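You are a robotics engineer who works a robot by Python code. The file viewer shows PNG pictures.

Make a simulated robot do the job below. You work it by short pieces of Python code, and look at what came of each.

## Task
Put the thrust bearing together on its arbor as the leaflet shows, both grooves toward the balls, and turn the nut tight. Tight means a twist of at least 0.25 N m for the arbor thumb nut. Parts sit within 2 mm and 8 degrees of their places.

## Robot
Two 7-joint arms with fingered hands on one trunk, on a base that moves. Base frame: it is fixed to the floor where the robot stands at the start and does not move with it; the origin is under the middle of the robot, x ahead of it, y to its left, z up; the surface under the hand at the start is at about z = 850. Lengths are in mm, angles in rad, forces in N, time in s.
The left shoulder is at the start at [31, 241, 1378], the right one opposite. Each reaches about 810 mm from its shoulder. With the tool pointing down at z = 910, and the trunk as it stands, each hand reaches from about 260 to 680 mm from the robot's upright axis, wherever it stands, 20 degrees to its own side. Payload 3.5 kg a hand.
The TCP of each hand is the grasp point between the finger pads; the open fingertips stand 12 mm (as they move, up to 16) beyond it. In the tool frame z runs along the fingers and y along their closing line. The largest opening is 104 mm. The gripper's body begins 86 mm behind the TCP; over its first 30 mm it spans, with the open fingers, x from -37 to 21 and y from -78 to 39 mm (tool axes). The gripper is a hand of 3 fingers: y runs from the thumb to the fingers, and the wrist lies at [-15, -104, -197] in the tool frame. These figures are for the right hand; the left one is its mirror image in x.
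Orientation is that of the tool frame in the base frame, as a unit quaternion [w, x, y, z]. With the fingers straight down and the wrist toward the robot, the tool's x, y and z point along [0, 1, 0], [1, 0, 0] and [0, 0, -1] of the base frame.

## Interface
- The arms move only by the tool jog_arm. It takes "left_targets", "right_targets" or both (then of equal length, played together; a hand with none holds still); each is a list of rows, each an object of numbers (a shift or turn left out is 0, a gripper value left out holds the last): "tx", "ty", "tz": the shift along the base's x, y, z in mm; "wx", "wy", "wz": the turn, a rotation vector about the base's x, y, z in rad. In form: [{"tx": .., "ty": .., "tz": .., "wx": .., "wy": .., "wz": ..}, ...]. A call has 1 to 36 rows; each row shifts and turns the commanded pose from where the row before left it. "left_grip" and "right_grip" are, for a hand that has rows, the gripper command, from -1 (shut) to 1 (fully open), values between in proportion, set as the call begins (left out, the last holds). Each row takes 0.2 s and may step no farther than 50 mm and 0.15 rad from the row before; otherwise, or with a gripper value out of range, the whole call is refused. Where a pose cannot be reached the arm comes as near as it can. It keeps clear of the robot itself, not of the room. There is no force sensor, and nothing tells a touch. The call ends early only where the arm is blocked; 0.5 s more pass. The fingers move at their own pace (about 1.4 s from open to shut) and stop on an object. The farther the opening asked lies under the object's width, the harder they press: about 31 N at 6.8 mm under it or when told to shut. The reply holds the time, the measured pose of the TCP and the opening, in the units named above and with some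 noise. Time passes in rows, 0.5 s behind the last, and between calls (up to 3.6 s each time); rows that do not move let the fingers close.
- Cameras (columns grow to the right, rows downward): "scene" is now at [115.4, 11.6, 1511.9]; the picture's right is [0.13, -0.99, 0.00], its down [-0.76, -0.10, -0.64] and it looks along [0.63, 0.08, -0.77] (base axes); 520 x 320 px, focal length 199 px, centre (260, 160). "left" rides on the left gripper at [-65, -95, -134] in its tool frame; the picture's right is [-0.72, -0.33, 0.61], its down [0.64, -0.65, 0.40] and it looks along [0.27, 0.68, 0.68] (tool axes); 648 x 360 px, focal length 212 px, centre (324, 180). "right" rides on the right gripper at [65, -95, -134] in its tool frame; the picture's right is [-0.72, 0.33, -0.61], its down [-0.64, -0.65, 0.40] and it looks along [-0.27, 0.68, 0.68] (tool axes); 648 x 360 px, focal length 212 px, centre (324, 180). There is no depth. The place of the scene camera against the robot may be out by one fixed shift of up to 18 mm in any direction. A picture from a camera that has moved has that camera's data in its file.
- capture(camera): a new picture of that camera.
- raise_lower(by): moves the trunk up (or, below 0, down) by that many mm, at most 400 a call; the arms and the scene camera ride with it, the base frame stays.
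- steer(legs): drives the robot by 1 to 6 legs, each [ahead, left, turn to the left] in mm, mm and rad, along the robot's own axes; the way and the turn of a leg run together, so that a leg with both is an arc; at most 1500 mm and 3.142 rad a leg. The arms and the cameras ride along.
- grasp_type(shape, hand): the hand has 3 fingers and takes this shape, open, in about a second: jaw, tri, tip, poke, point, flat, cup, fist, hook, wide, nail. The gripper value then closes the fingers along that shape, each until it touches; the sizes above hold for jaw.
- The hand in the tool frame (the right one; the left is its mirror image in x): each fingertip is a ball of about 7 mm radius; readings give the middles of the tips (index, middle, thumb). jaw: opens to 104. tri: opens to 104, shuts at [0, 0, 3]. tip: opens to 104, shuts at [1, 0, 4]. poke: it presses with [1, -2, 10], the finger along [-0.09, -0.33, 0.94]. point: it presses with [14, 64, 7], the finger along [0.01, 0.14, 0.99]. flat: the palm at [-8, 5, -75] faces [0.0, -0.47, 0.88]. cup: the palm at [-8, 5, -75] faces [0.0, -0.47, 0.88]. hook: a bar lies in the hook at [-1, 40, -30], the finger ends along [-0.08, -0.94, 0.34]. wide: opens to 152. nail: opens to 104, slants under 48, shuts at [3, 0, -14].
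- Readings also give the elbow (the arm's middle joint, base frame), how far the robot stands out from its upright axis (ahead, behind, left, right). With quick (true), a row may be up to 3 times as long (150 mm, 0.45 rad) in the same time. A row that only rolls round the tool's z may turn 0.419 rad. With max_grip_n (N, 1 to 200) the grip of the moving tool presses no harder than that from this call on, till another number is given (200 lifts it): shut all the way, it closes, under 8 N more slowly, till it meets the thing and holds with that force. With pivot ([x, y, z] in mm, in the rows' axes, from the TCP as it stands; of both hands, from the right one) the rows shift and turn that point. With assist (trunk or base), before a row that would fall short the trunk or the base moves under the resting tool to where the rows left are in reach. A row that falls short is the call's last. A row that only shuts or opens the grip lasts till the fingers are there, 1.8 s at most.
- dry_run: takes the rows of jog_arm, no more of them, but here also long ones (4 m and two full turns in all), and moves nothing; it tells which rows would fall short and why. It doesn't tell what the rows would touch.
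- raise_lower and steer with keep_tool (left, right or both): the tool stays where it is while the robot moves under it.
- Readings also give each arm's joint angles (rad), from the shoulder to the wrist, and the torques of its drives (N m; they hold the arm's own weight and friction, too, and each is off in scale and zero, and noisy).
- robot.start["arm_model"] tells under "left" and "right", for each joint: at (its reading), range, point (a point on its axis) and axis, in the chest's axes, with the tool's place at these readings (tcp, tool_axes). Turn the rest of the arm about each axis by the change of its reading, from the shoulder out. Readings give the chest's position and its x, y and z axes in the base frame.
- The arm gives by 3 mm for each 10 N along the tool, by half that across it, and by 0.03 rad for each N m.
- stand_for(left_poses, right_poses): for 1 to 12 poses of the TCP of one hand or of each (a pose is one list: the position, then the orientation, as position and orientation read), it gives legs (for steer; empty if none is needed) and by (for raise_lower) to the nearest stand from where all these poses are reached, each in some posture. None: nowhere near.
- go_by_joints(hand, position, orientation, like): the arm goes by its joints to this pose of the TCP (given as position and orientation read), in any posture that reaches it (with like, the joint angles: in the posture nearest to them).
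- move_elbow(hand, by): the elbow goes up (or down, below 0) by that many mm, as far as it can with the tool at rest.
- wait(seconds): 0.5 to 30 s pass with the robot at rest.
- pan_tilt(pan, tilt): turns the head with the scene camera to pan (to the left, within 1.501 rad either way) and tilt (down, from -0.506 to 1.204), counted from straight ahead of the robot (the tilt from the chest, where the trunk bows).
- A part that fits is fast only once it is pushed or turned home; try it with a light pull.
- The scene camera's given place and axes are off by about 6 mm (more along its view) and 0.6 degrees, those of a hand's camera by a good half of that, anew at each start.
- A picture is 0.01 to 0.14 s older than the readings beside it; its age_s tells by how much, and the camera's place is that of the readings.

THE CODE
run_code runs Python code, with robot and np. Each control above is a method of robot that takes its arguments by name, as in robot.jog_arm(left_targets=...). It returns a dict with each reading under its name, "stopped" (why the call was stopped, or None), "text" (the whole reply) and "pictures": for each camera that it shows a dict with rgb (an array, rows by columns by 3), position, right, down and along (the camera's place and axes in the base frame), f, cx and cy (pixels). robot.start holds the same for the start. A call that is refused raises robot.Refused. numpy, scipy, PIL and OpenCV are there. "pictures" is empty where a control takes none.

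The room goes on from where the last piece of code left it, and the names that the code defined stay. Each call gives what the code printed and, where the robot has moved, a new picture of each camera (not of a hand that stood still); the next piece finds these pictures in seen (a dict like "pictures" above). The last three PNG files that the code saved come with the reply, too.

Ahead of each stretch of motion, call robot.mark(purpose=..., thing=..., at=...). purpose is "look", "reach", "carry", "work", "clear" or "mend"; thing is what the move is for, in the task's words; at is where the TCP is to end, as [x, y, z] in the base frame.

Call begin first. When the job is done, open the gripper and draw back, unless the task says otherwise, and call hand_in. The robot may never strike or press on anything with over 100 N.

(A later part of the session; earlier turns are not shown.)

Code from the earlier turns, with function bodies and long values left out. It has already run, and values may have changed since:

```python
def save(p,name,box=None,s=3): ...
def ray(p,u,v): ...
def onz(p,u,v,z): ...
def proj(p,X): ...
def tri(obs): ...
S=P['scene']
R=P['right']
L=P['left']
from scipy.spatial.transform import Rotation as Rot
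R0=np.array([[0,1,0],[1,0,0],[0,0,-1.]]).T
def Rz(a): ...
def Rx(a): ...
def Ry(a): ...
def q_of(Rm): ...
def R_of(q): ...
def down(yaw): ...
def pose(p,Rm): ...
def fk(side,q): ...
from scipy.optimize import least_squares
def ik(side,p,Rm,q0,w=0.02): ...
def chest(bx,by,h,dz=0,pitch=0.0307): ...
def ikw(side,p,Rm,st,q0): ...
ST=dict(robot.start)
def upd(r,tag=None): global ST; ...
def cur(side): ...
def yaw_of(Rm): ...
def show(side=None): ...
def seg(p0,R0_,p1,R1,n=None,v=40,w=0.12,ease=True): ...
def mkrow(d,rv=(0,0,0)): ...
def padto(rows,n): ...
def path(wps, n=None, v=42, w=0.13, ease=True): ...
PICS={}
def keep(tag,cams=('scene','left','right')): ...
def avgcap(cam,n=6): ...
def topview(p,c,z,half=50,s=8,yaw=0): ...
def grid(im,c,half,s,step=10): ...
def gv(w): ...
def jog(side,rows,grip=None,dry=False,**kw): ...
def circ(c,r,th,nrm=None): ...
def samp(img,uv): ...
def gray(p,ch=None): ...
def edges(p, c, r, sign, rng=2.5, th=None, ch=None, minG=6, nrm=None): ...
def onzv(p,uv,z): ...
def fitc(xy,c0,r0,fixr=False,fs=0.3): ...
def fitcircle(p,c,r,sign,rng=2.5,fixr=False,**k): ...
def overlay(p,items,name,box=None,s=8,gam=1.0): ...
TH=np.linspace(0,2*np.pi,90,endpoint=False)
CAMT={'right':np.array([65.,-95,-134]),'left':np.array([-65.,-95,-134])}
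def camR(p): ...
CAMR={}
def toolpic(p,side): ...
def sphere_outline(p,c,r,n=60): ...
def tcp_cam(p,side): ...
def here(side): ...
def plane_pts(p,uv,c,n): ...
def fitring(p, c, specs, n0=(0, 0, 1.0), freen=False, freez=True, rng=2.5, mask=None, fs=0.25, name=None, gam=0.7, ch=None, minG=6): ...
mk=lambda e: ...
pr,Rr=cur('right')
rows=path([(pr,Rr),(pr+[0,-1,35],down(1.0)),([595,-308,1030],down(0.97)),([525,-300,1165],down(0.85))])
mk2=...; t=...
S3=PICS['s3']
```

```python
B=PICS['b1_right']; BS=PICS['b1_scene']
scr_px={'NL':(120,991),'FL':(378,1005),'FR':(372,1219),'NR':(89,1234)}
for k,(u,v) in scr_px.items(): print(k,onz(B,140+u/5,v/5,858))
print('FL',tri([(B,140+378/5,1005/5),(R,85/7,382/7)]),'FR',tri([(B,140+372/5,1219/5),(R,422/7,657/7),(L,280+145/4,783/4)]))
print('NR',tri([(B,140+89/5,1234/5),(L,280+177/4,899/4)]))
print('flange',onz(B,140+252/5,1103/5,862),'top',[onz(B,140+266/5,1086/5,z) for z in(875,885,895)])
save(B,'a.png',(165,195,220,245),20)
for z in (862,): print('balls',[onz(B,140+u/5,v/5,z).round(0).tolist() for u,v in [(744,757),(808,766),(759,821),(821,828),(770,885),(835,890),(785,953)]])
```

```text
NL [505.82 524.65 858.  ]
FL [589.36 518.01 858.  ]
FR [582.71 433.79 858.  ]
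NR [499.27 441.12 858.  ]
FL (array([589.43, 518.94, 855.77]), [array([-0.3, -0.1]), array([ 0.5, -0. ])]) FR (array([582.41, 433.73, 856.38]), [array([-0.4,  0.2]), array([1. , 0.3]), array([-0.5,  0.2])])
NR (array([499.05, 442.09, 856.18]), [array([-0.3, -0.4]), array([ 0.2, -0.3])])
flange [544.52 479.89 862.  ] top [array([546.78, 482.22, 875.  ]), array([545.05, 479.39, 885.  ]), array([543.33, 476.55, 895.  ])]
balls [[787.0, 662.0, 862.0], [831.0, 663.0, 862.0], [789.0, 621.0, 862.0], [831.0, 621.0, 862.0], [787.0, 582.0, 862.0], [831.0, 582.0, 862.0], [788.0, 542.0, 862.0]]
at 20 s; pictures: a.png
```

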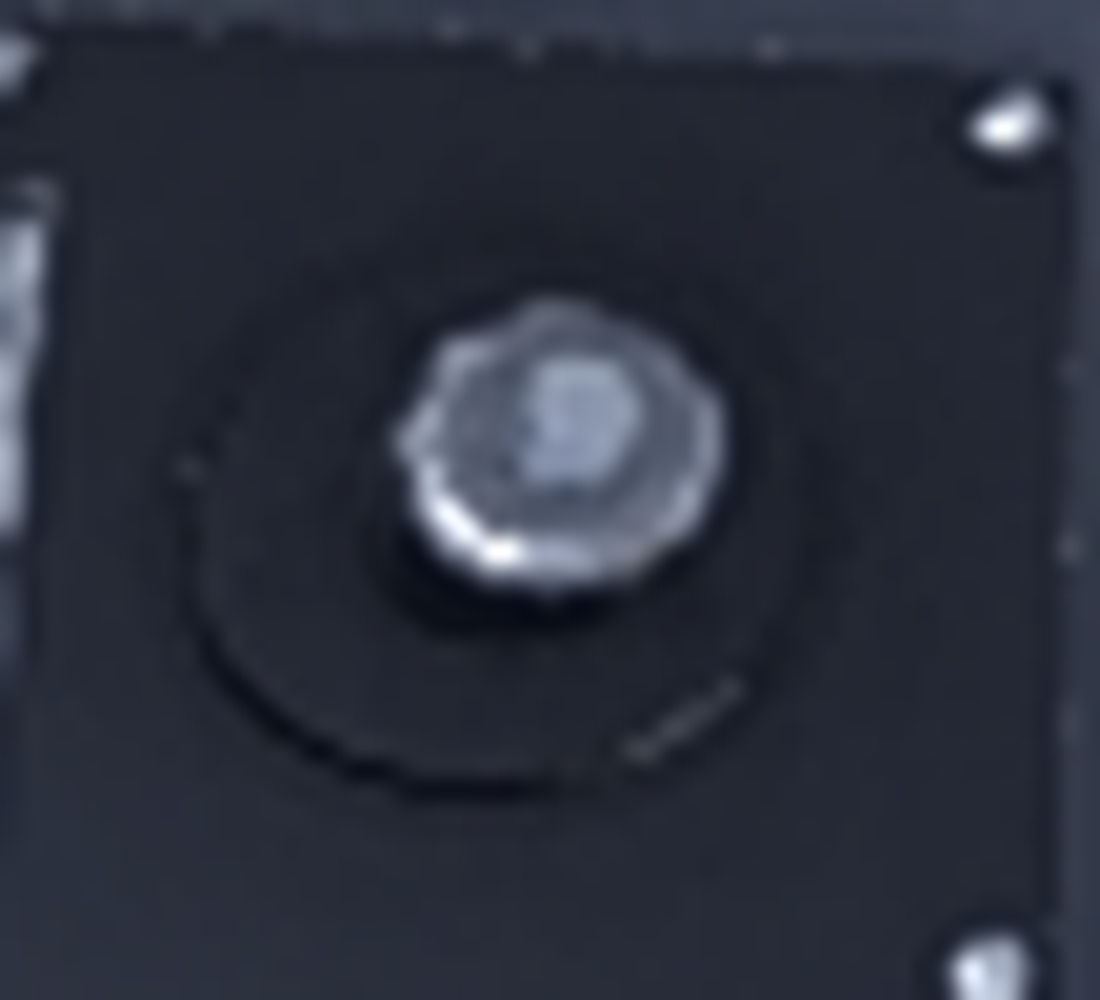

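```python
robot.mark(purpose="carry",thing="lower race onto the arbor",at=[544.5,480,870])
pr,Rr=cur('right')
rows=path([(pr,Rr),([552,465,1050],down(0.85)),([545,481,975],down(0.85))])
t=jog('right',rows,dry=True)
if 'every row' in t:
    r=jog('right',rows); show('right')
    PICS['b2']=avgcap('right',4); save(PICS['b2'],'a.png',(200,150,380,310),7)
```

```text
every row is in reach
right [545.6 479.4 975.8] yaw 0.851 z [-0.002, 0.001, -1.0] w 52.4 q [0.873, 0.562, -1.51, 2.033, 0.511, -0.998, 0.634] el [410.5, 125.7, 1199.2]
t 22.2 base [210.0, 521.8, -0.089] chest [223.8, 519.3, 1378.3]
at 22 s; pictures: scene, right, a.png
```

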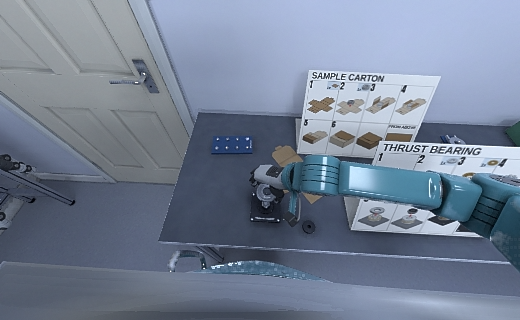

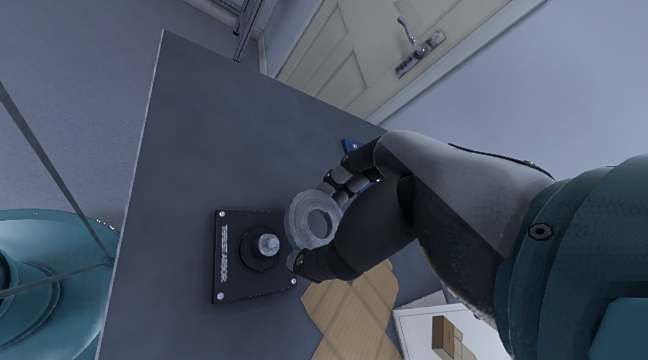

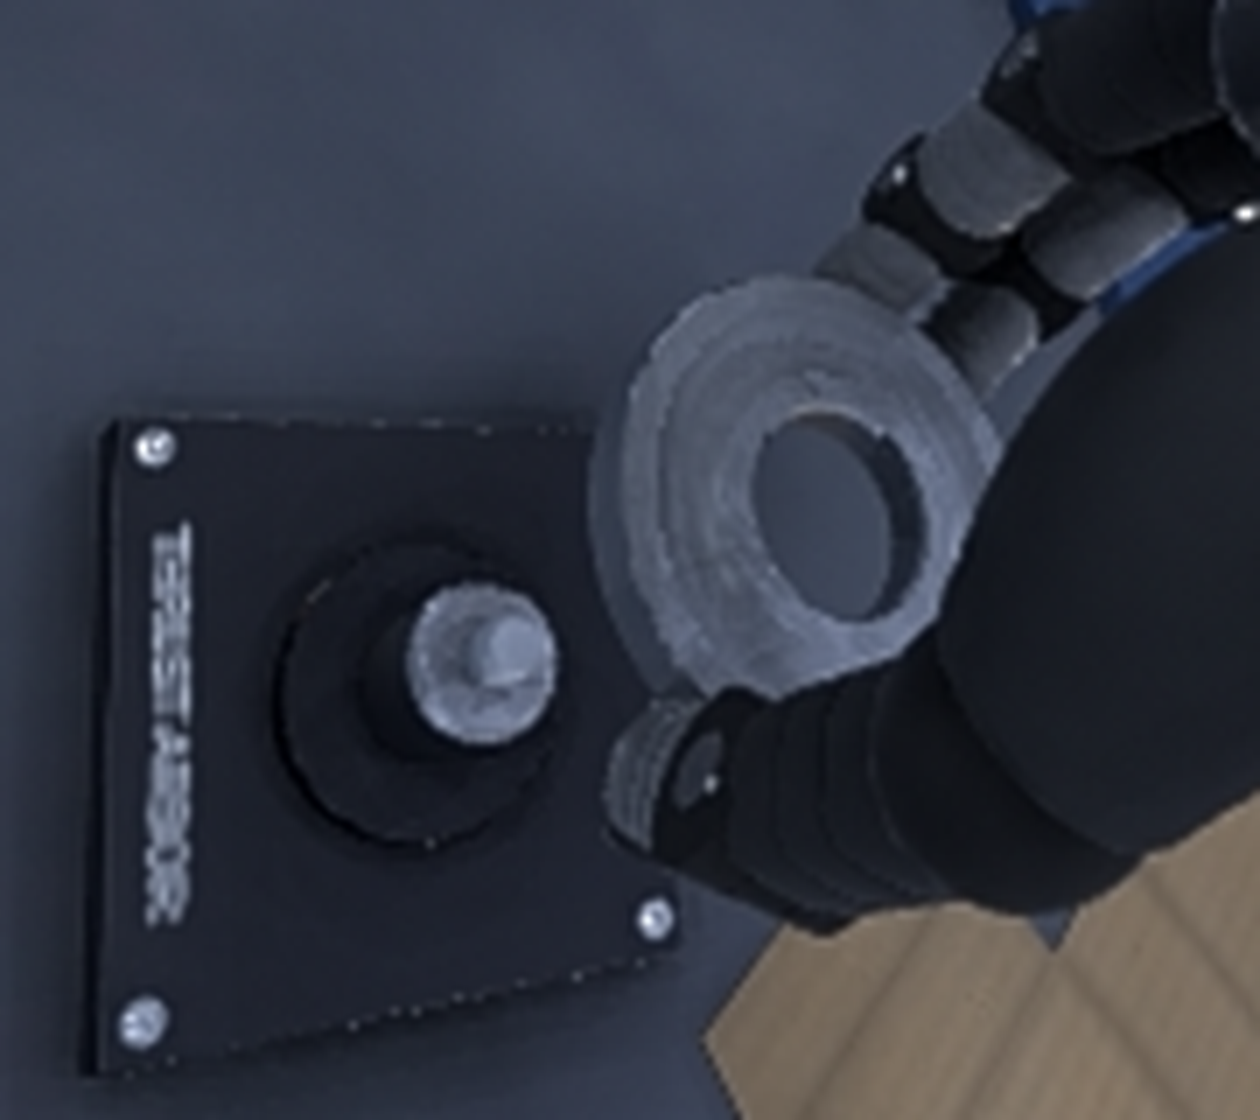

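```python
def blob(p,u,v,rad=4.5,thr=None):
    g=gray(p)
    for it in range(3):
        yy,xx=np.mgrid[int(v-rad-1):int(v+rad+2),int(u-rad-1):int(u+rad+2)]
        w=g[yy,xx]; d=np.hypot(xx+0.5-u,yy+0.5-v); m=d<rad
        bg=np.median(w[(d>rad-1)&(d<rad+1)]); top=np.percentile(w[m],75) if thr is None else thr
        top=max(top,bg+40)
        ww=np.clip((w-bg-0.2*(top-bg))/(0.6*(top-bg)),0,1)*m
        u=(ww*(xx+0.5)).sum()/ww.sum(); v=(ww*(yy+0.5)).sum()/ww.sum()
    return np.array([u,v])
B2=PICS['b2']
o1={k:blob(B,140+u/5,v/5,3.2) for k,(u,v) in scr_px.items()}
o2={k:blob(B2,200+u/7,150+v/7,4.3) for k,(u,v) in {'NL':(155,447),'NR':(143,1022),'FR':(655,918)}.items()}
for k in o2: print(k,tri([(B,*o1[k]),(B2,*o2[k])]))
for z in (876,880,884,888):
    for p,uv in ((B,(193.0,217.3)),(B2,(200+482/7,150+663/7))):
        c,r_,m,e=fitcircle(p,onz(p,*uv,z),12.2,-1); print(z,c,round(r_,2),round(m,2))
for z in (857,):
    for p,o in ((B,o1),(B2,o2)):
        X={k:onz(p,*o[k],z) for k in o}; print(X,(X['NL']+X['FR'])/2,np.linalg.norm(X['NL']-X['NR']),np.linalg.norm(X['FR']-X['NR']))
overlay(B2,[(e,(255,0,0))]+[(o2[k],(255,0,0)) for k in o2],'a.png',s=12,gam=0.6)
save(B2,'b.png',(235,220,290,280),20)
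```

```text
NL (array([506.62, 526.63, 853.76]), [array([ 0.1, -0.3]), array([-0.2,  0.5])])
NR (array([499.48, 441.83, 854.34]), [array([ 0.2, -0.1]), array([-0.2,  0.3])])
FR (array([583.75, 434.75, 855.29]), [array([ 0.2, -0.3]), array([-0.2,  0.5])])
876 [546.91 481.8  876.  ] 12.21 0.21
876 [548.55 481.75 876.  ] 12.93 0.12
880 [546.2  480.69 880.  ] 12.11 0.18
880 [546.59 481.25 880.  ] 12.71 0.12
884 [545.5  479.55 884.  ] 11.99 0.18
884 [544.62 480.75 884.  ] 12.49 0.11
888 [544.81 478.42 888.  ] 11.87 0.18
888 [542.66 480.26 888.  ] 12.27 0.12
{'NL': array([506.2 , 524.89, 857.  ]), 'FL': array([589.82, 518.31, 857.  ]), 'FR': array([582.95, 433.95, 857.  ]), 'NR': array([499.12, 441.16, 857.  ])} [544.57 479.42 857.  ] 84.02874369150165 84.13871549045554
{'NL': array([505.92, 526.21, 857.  ]), 'NR': array([499.  , 442.12, 857.  ]), 'FR': array([583.18, 435.36, 857.  ])} [544.55 480.79 857.  ] 84.3762406702749 84.44201217503755
at 22 s; pictures: a.png, b.png
```

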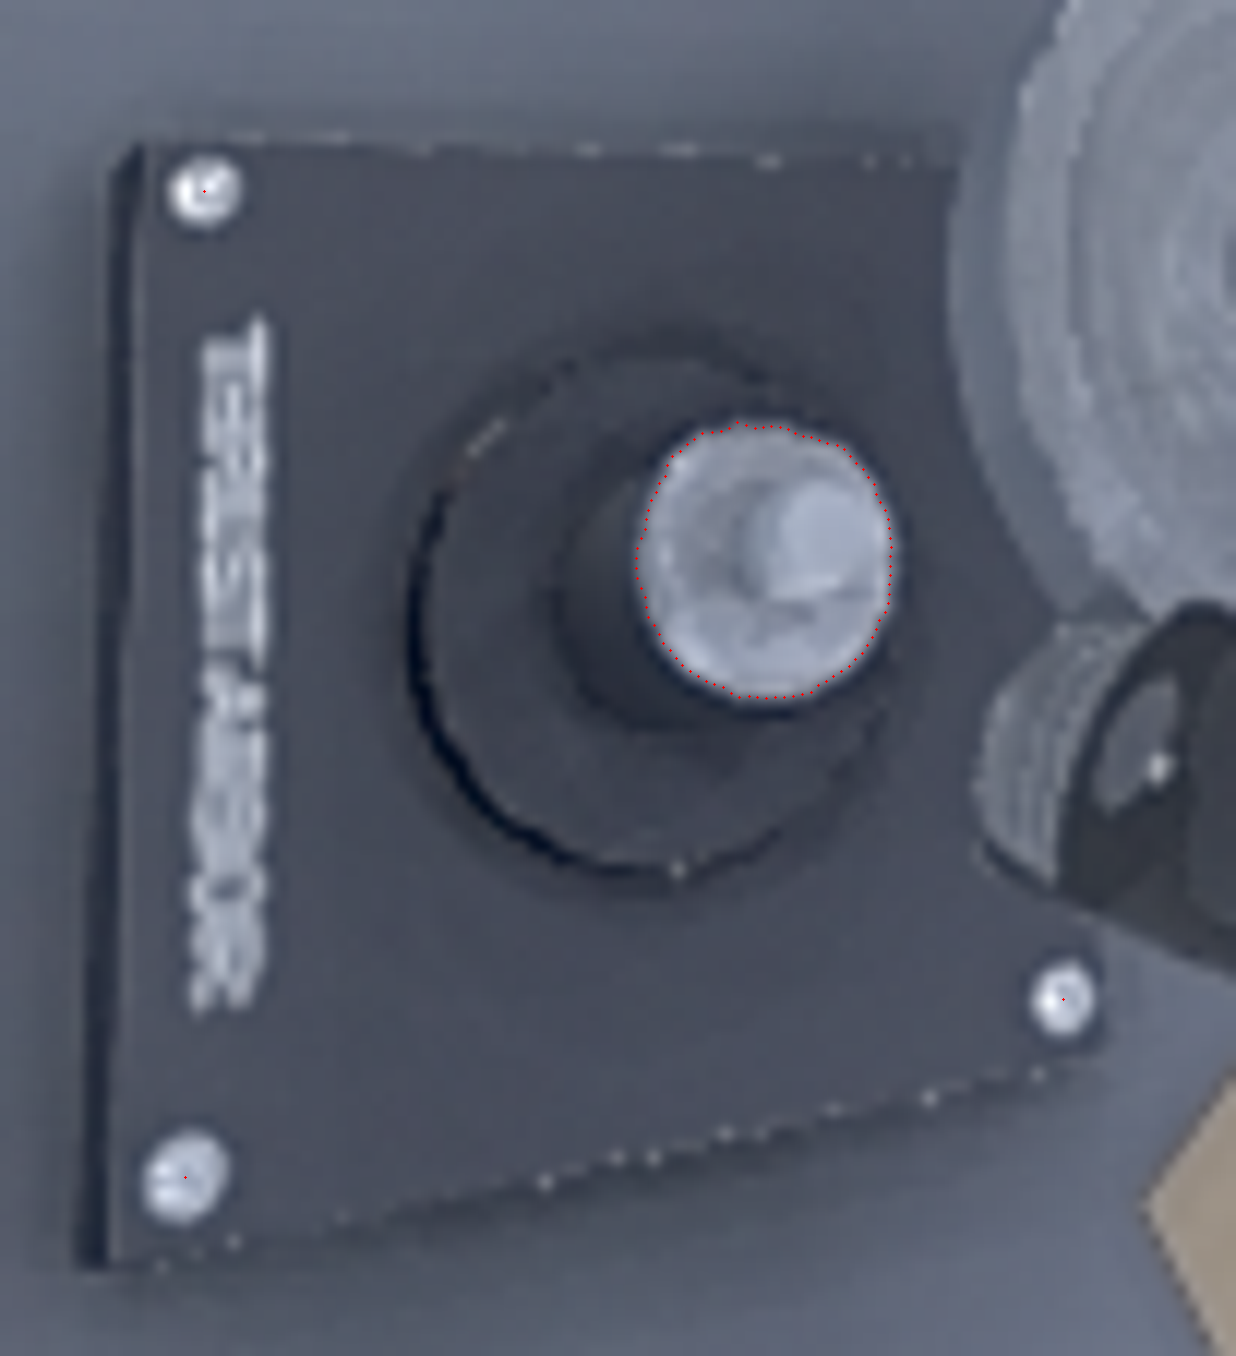

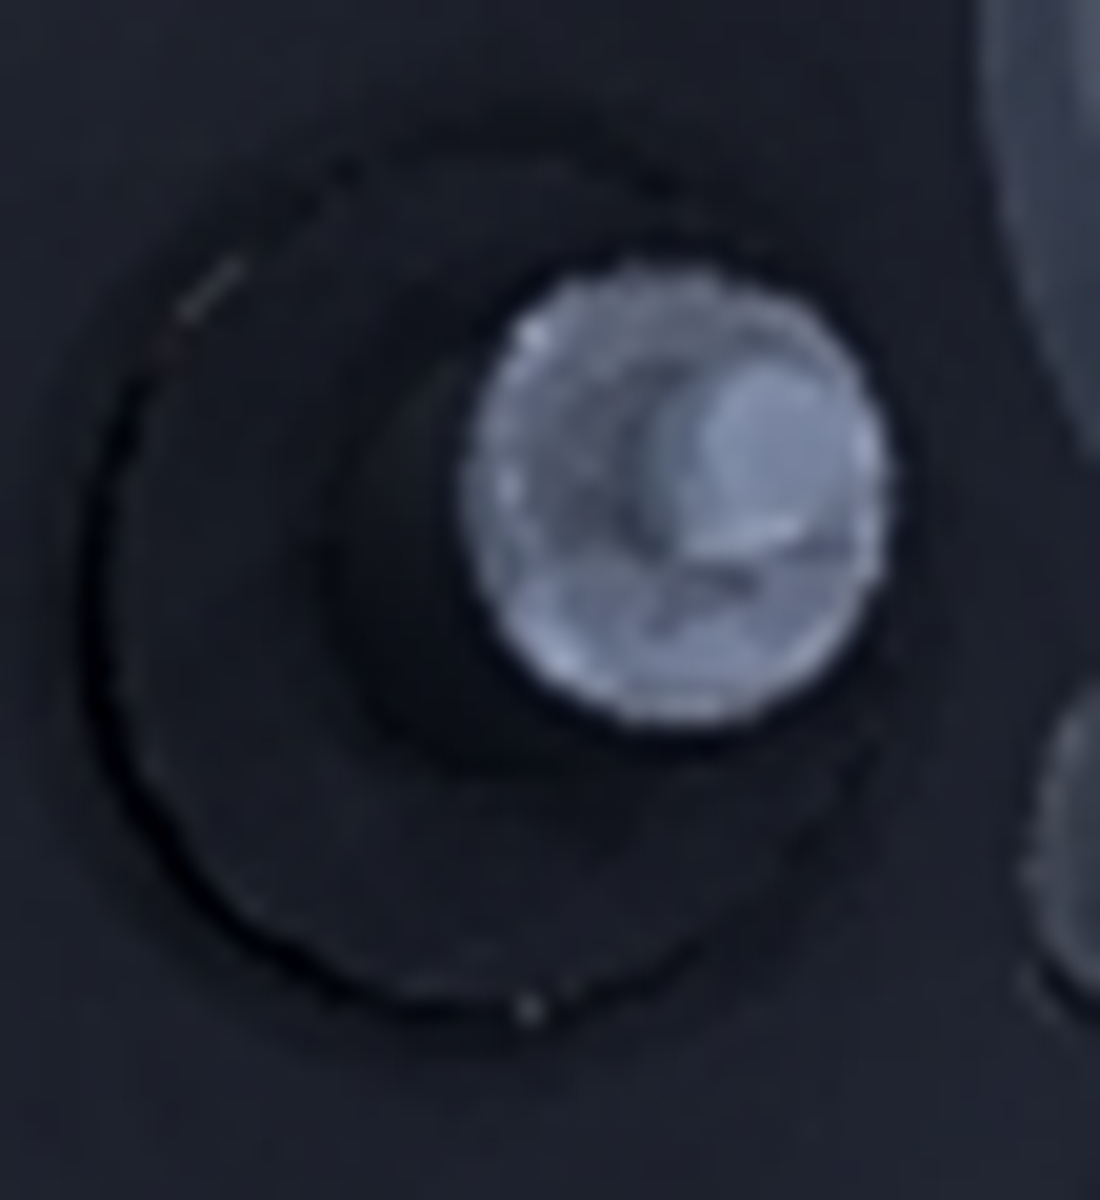

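```python
A=np.array([544.6,480.3,857.]); AY=-0.081
def scr(k):
    s={'NL':(-1,1),'FL':(1,1),'FR':(1,-1),'NR':(-1,-1)}[k]; return A+Rz(AY)@np.array([42.1*s[0],42.1*s[1],0])
def withpose(p,dp,dr):
    q=dict(p); Rm=Rot.from_rotvec(dr).as_matrix(); q['position']=p['position']+dp
    for k in('right','down','along'): q[k]=Rm@p[k]
    return q
def pnp(p,obs,sp=3.0,sr=0.005,spx=0.15):
    X=np.array([o[0] for o in obs]); U=np.array([o[1] for o in obs])
    f=lambda a:np.r_[((proj(withpose(p,a[:3],a[3:]),X)-U)/spx).ravel(),a[:3]/sp,a[3:]/sr]
    s=least_squares(f,np.zeros(6),x_scale=[1,1,1,.005,.005,.005]); return withpose(p,s.x[:3],s.x[3:]),s.x,s.fun[:-6]*spx
def findscr(p,keys):
    obs=[]
    for k in keys:
        X=scr(k); uv=proj(p,X); rad=3.1*p['f']/((X-p['position'])@p['along'])+1.6
        b=blob(p,*uv,rad+2); b=blob(p,*b,rad); obs.append((X,b))
    return obs
def locate(p,keys,verbose=True):
    obs=findscr(p,keys); q,x,res=pnp(p,obs)
    if verbose: print('pnp dp',x[:3],'dr',np.round(x[3:],4).tolist(),'res',res)
    return q
def tool2w(q,side,X):
    Rm=camR(q)@CAMR[side].T; return q['position']+Rm@(np.array(X,float)-CAMT[side])
locate(B,['NL','FL','FR','NR']); q=locate(B2,['NL','NR','FR'])
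print('stud',[onz(q,235+783/20,220+440/20,z) for z in(892,895,898)])
tp=toolpic(B2,'right')
ringT=fitring(tp,[-1.5,-0.7,0],[(30,-1,0,None),(12.5,1,0,None)],mask=mk2,freen=True,name='a.png',rng=2); print(ringT)
ringT=fitring(tp,[-1.5,-0.7,0],[(30,-1,0,None),(12.5,1,0,None)],mask=mk2,freen=False,rng=2); print(ringT)
print('ring top centre',tool2w(q,'right',ringT[0]), tcp_cam(q,'right'))
```

```text
pnp dp [-0.14  0.55  0.39] dr [-0.0002, -0.0008, 0.002] res [-0.1   0.02  0.13  0.1  -0.02 -0.12  0.    0.  ]
pnp dp [ 0.45 -0.21 -0.49] dr [-0.0007, 0.0005, -0.0001] res [-0.04 -0.01  0.04 -0.03 -0.01  0.05]
stud [array([546.91, 481.04, 892.  ]), array([545.36, 480.64, 895.  ]), array([543.8 , 480.25, 898.  ])]
(array([-1.77, -0.42, -0.75]), array([-0.  , -0.01,  1.  ]), np.float64(0.2370868525074563), [50, 90])
(array([-2.2 ,  0.23,  0.2 ]), array([-0., -0.,  1.]), np.float64(0.2421246272210169), [50, 90])
ring top centre [547.22 479.16 975.09] (array([545.42, 480.44, 975.3 ]), array([[-0.75,  0.66, -0.  ],
       [ 0.66,  0.75, -0.  ],
       [ 0.  , -0.  , -1.  ]]))
at 22 s; pictures: a.png
```

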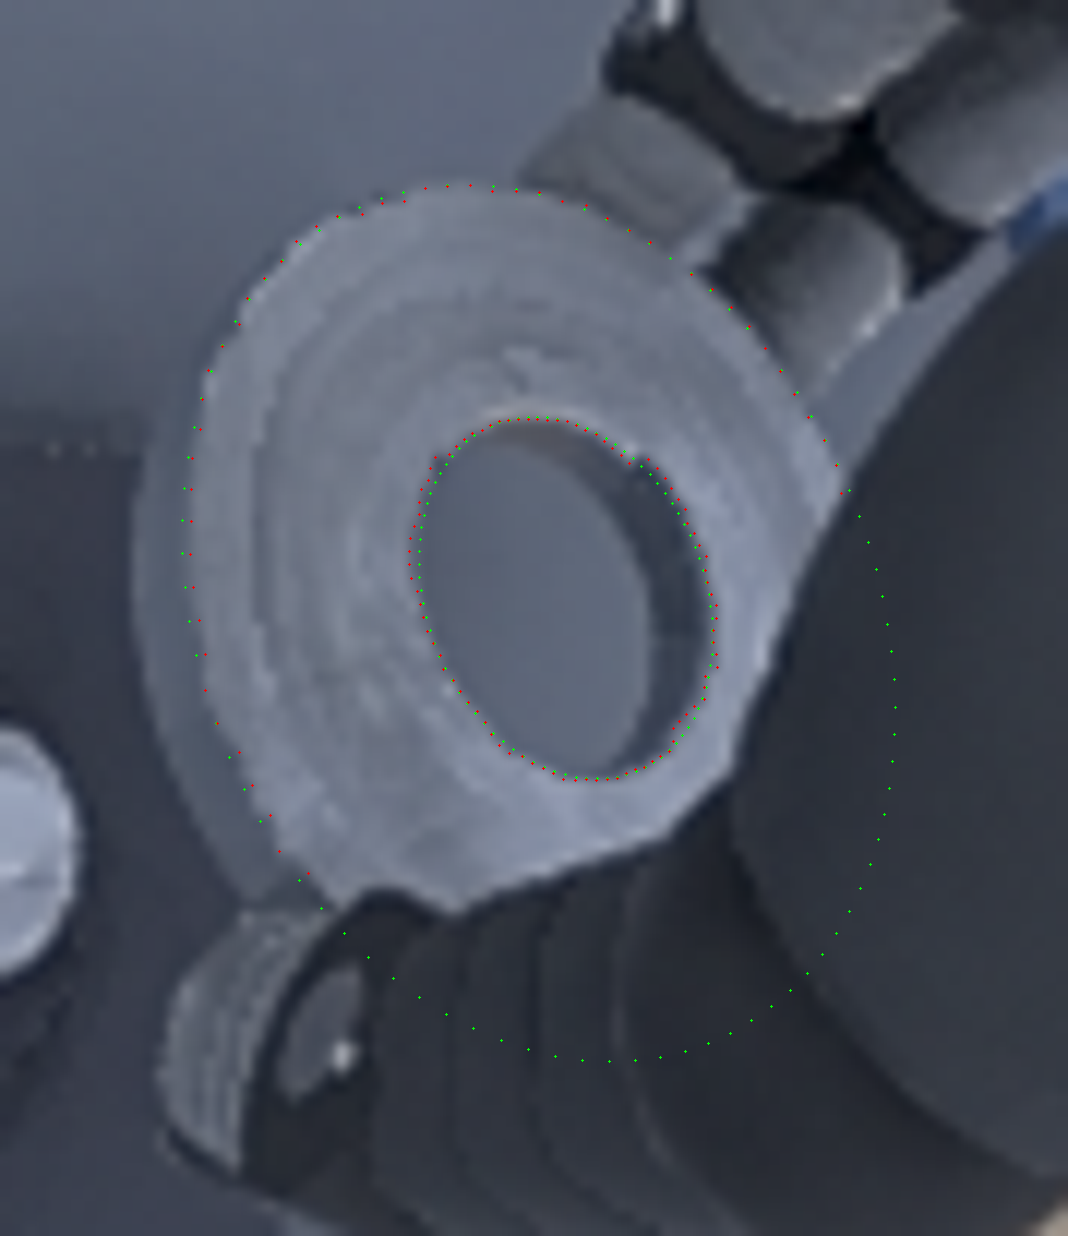

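```python
RT=np.array([-1.8,-0.4,-0.4])
d=np.array([A[0],A[1],898.5])-tool2w(q,'right',RT); print(d)
rows=path([(np.zeros(3),R0),(d*[1,1,0.6],R0),(d,R0)],n=6)
r=jog('right',rows); show('right')
PICS['b3']=avgcap('right',4); p=PICS['b3']; save(p,'a.png',(220,160,380,320),7)
q=locate(p,['NL','NR'])
print('ring top centre',tool2w(q,'right',RT), tool2w(p,'right',RT))
```

```text
[ -1.91   1.35 -77.19]
right [543.1 481.1 899.6] yaw 0.851 z [-0.002, 0.001, -1.0] w 52.4 q [0.756, 0.511, -1.56, 1.815, 0.387, -0.813, 0.618] el [394.8, 138.1, 1169.3]
t 23.8 base [210.0, 521.7, -0.089] chest [223.8, 519.3, 1378.1]
pnp dp [ 0.09  0.96 -1.08] dr [0.0004, 0.0002, -0.0002] res [ 0.    0.01 -0.   -0.01]
ring top centre [544.45 480.23 898.67] [544.37 479.23 899.75]
at 24 s; pictures: scene, right, a.png
```

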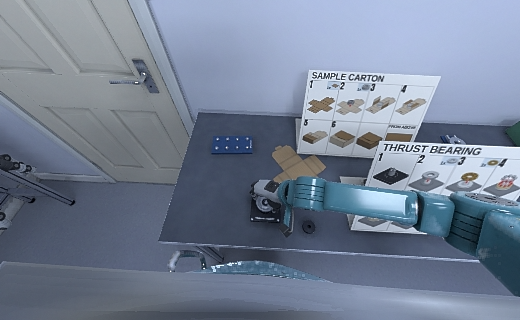

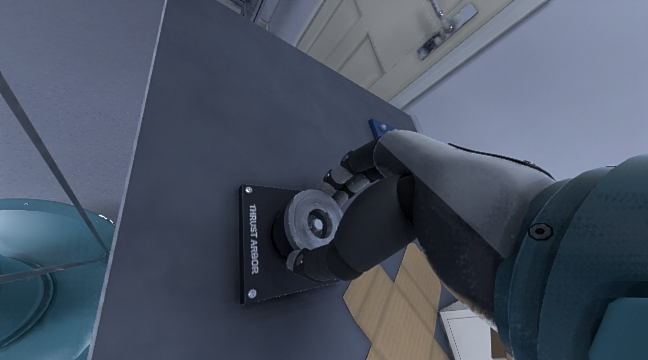

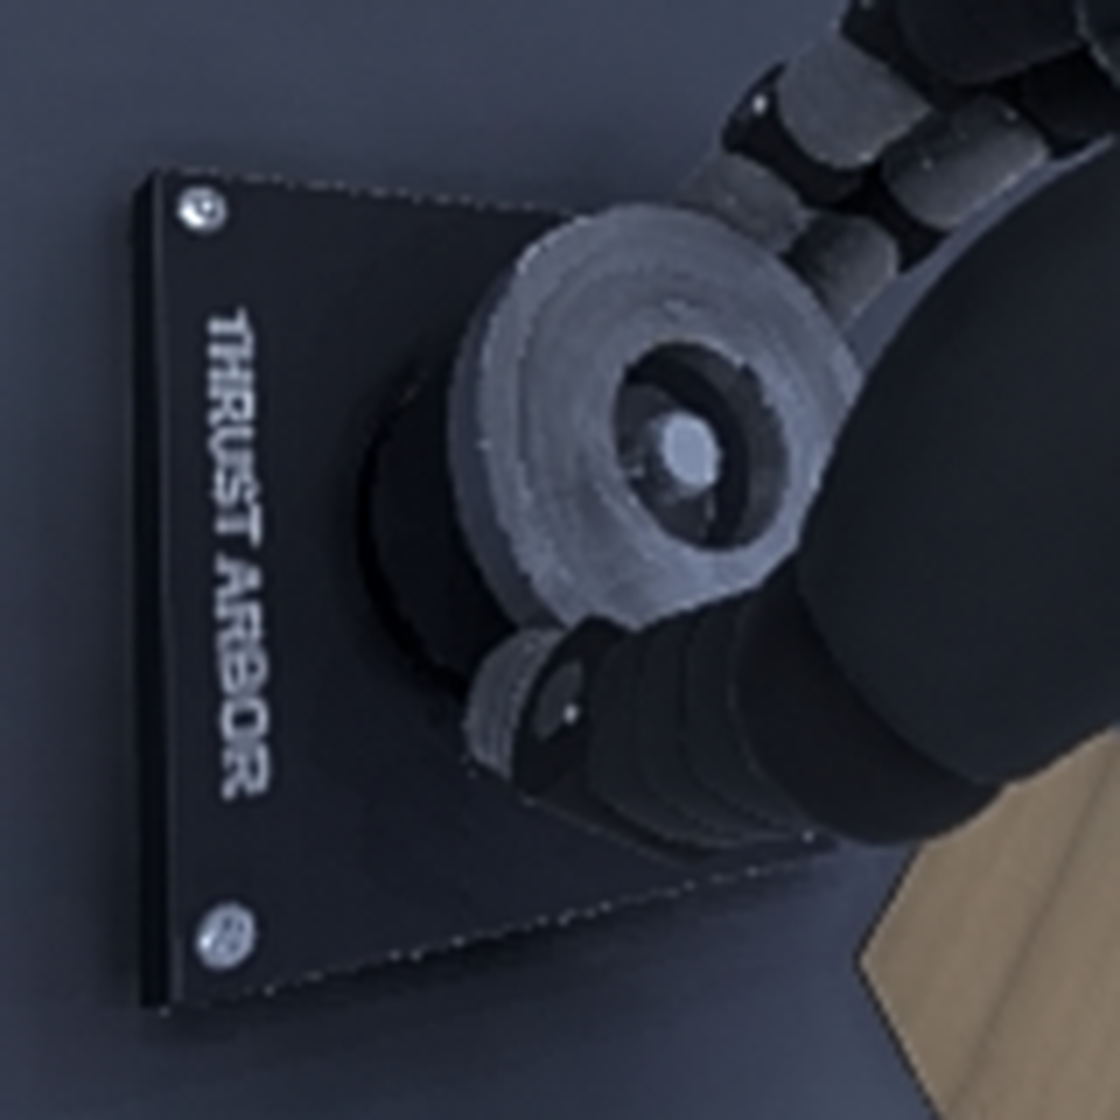

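```python
c,r_,m,e=fitcircle(q,[A[0],A[1],896.3],4.3,-1); print('stud top',c,r_,m)
tp=toolpic(p,'right'); print(fitring(tp,RT,[(30,-1,0,None),(12.5,1,0,None)],mask=mk2,freen=True,rng=2))
overlay(q,[(proj(q,circ([A[0],A[1],896.3],4.3,TH)),(255,0,0)),(proj(q,circ([A[0],A[1],884],12.3,TH)),(0,255,0)),(proj(q,circ([A[0],A[1],860],25,TH)),(0,255,255)),(proj(q,circ([A[0],A[1],856],25,TH)),(255,255,0)),(proj(q,circ(tool2w(q,'right',RT+[0,0,6.5]),30,TH)),(255,0,255)),(proj(q,circ(tool2w(q,'right',RT+[0,0,6.5]),12.6,TH)),(255,0,255))],'a.png',s=12,gam=0.5);
```

```text
stud top [544.43 480.22 896.3 ] 4.21961905876615 0.11310321772772669
(array([-1.46, -0.79, -1.35]), array([-0.  , -0.02,  1.  ]), np.float64(0.18260344534067485), [51, 90])
at 24 s; pictures: a.png
```

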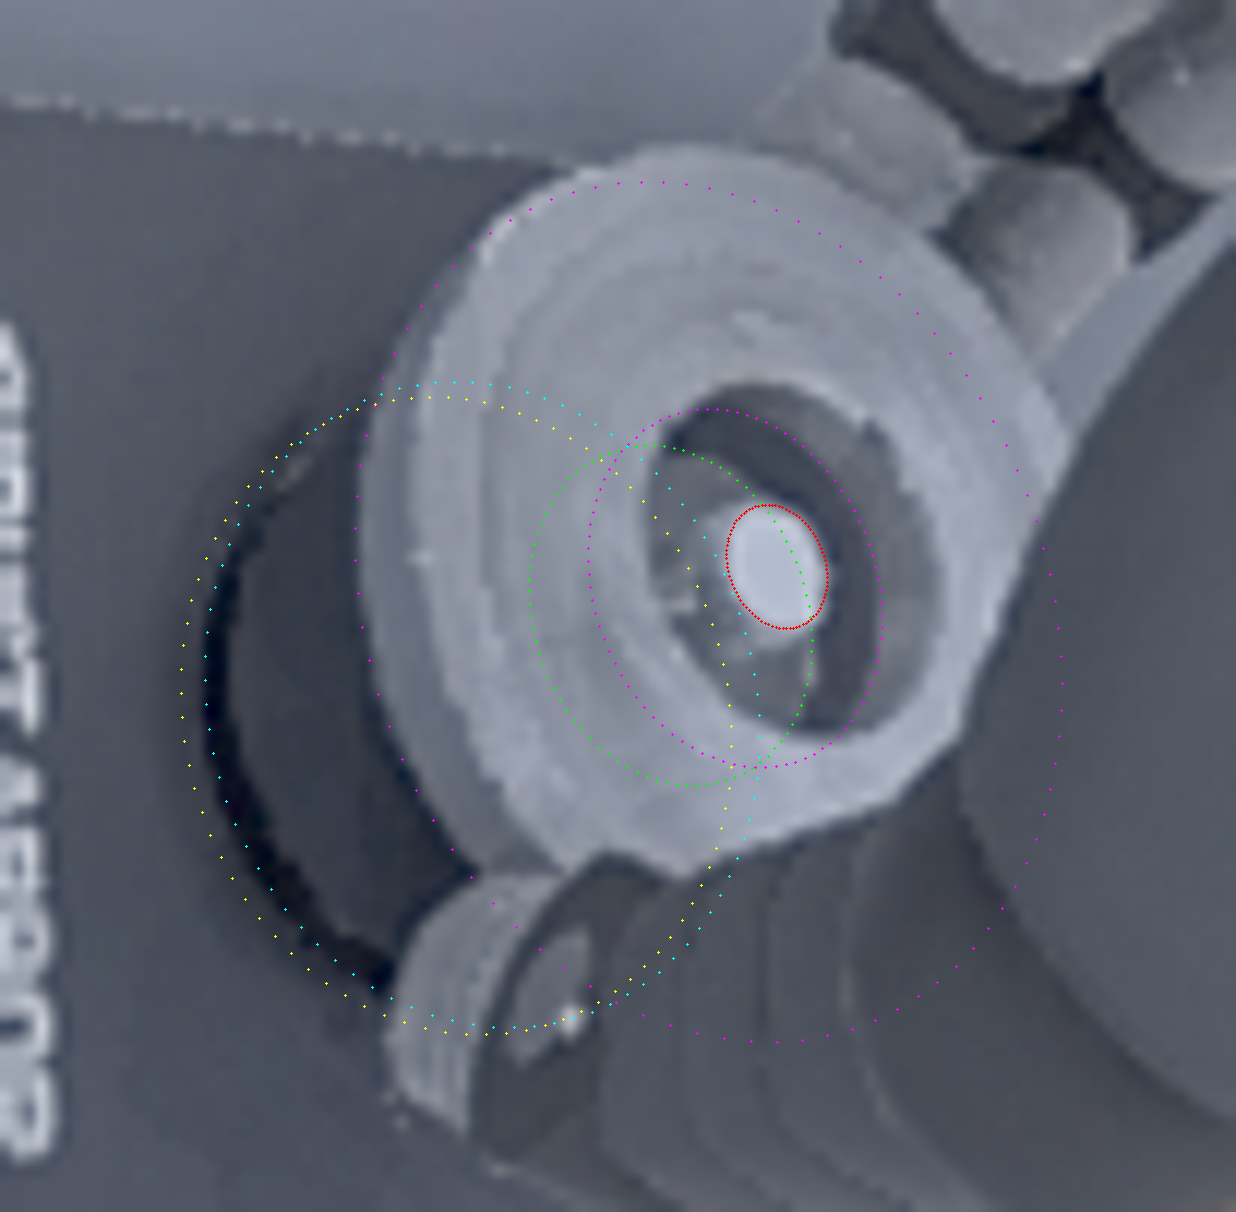

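```python
def lin(d,n,rv=(0,0,0)): return [mkrow(np.array(d,float)/n,np.array(rv,float)/n)]*n
def check(tag,keys=('NL','NR'),side='right'):
    PICS[tag]=avgcap(side,3); return locate(PICS[tag],keys)
r=jog('right',lin([0.2,0.1,-15],5)); show('right'); print(ST['right_joint torques'])
q=check('b4'); print('ring top centre',tool2w(q,'right',RT))
tp=toolpic(PICS['b4'],'right'); print(fitring(tp,RT,[(30,-1,0,None)],mask=mk2,freen=False,rng=2))
save(q,'a.png',(220,160,380,320),7)
```

```text
right [542.8 481.6 883.6] yaw 0.851 z [-0.004, 0.001, -1.0] w 51.4 q [0.733, 0.497, -1.564, 1.765, 0.37, -0.777, 0.611] el [388.1, 144.1, 1165.0]
t 25.1 base [209.9, 521.8, -0.089] chest [223.3, 519.3, 1378.1]
[10.39, 0.23, 5.79, 3.43, -0.71, 0.66, -0.01]
pnp dp [ 0.58 -0.16 -1.63] dr [-0.0002, 0.0001, -0.0006] res [ 0.    0.01 -0.   -0.01]
ring top centre [544.17 479.86 883.4 ]
(array([-3.33,  4.52,  5.41]), array([0., 0., 1.]), np.float64(0.1834862240475914), [52])
at 25 s; pictures: scene, right, a.png
```

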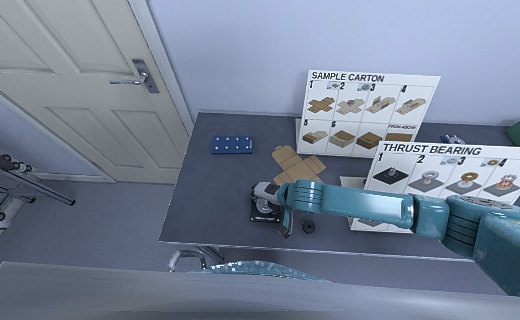

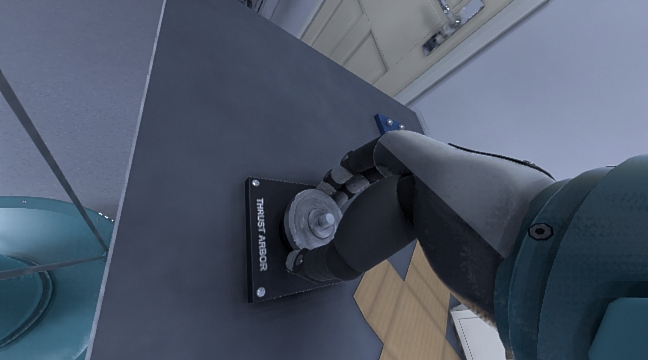

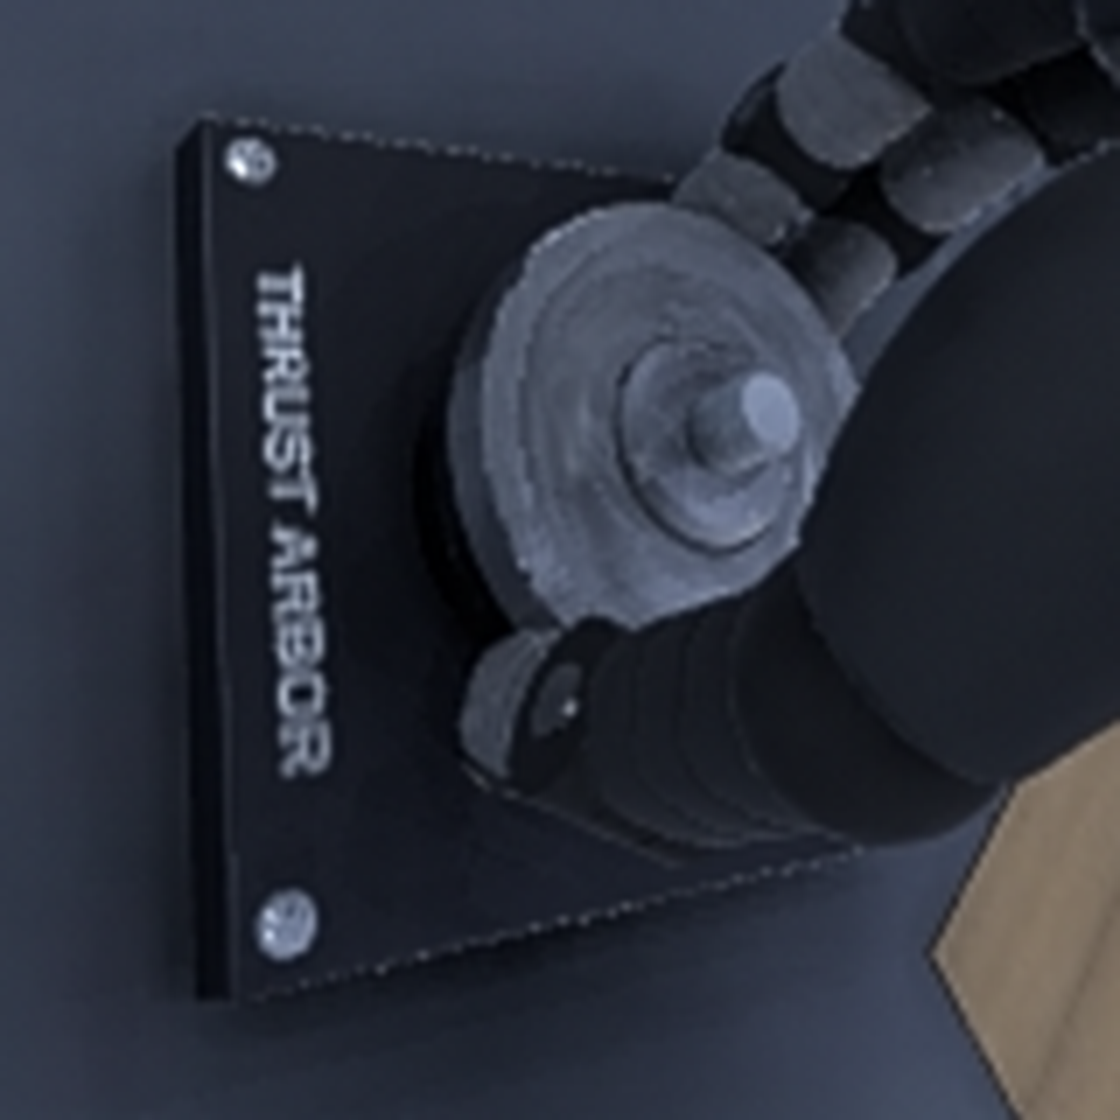

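```python
r=jog('right',lin([0.2,0.2,-15.5],5)); show('right'); print(ST['right_joint torques'])
q=check('b5'); print('ring top centre',tool2w(q,'right',RT))
save(q,'a.png',(220,160,380,320),7)
```

```text
right [543.  482.  872.4] yaw 0.850 z [0.004, 0.005, -1.0] w 51.4 q [0.712, 0.485, -1.564, 1.721, 0.347, -0.738, 0.607] el [386.5, 146.1, 1158.4]
t 26.3 base [209.9, 521.7, -0.09] chest [223.6, 520.0, 1376.9]
[7.84, 0.02, 3.58, 2.12, -0.25, 0.34, 0.1]
pnp dp [ 1.33 -0.93 -0.49] dr [0.0001, -0.0005, -0.0016] res [ 0.01  0.   -0.01 -0.  ]
ring top centre [544.58 480.39 871.52]
at 26 s; pictures: scene, right, a.png
```

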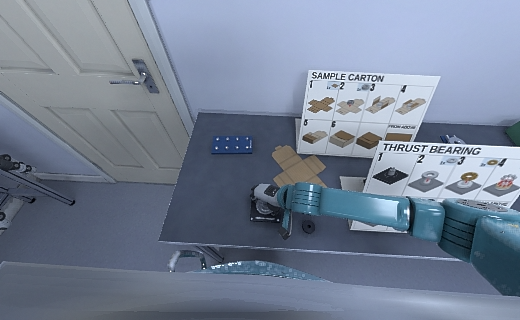

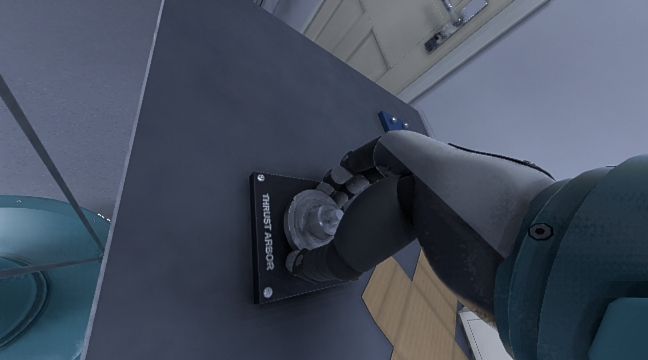

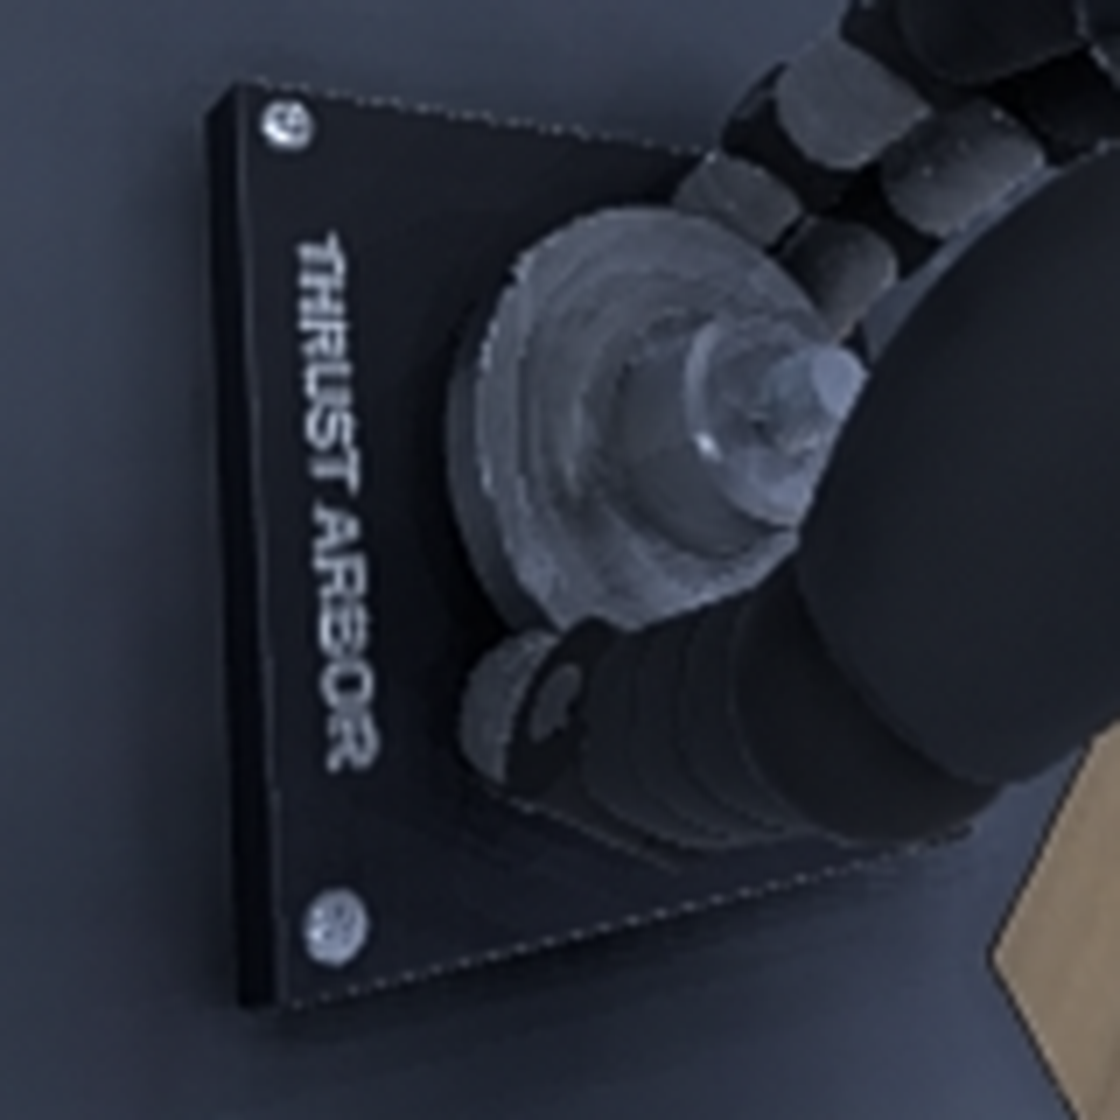

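```python
tp=toolpic(PICS['b5'],'right'); print(fitring(tp,RT,[(30,-1,0,None)],mask=mk2,freen=True,freez=False,rng=2))
q2=locate(B2,['NL','NR','FR'])
def stretch(p,lo,hi):
    q=dict(p); q['rgb']=((np.asarray(p['rgb'],float)-lo)/(hi-lo)*255).clip(0,255); return q
its=[(proj(q2,circ([A[0],A[1],z],12.3,TH[::2])),c) for z,c in((860,(255,0,0)),(864,(0,255,0)))]+[(proj(q2,circ([A[0],A[1],z],24,TH)),c) for z,c in((856,(255,255,0)),(860,(255,0,0)),(864,(0,255,0)))]
overlay(stretch(q2,5,60),its,'a.png',box=(232,218,292,280),s=18)
qb=locate(B,['NL','FL','FR','NR'])
its=[(proj(qb,circ([A[0],A[1],z],12.3,TH[::2])),c) for z,c in((860,(255,0,0)),(864,(0,255,0)))]+[(proj(qb,circ([A[0],A[1],z],24,TH)),c) for z,c in((856,(255,255,0)),(860,(255,0,0)),(864,(0,255,0)))]
overlay(stretch(qb,5,70),its,'b.png',box=(168,198,214,242),s=22)
qr=R
its=[(proj(qr,circ([A[0],A[1],z],12.3,TH[::2])),c) for z,c in((860,(255,0,0)),(864,(0,255,0)),(884,(0,255,255)))]+[(proj(qr,circ([A[0],A[1],z],24,TH)),c) for z,c in((856,(255,255,0)),(860,(255,0,0)),(864,(0,255,0)))]+[(proj(qr,np.array([scr('FL'),scr('FR')])),(255,0,0))]
overlay(stretch(qr,5,90),its,'c.png',box=(0,45,72,110),s=16);
```

```text
(array([-1.65, -0.57, -0.4 ]), array([ 0.  , -0.02,  1.  ]), np.float64(0.11773614449052872), [50])
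pnp dp [ 0.45 -0.21 -0.49] dr [-0.0007, 0.0005, -0.0001] res [-0.04 -0.01  0.04 -0.03 -0.01  0.05]
pnp dp [-0.14  0.55  0.39] dr [-0.0002, -0.0008, 0.002] res [-0.1   0.02  0.13  0.1  -0.02 -0.12  0.    0.  ]
at 26 s; pictures: a.png, b.png, c.png
```

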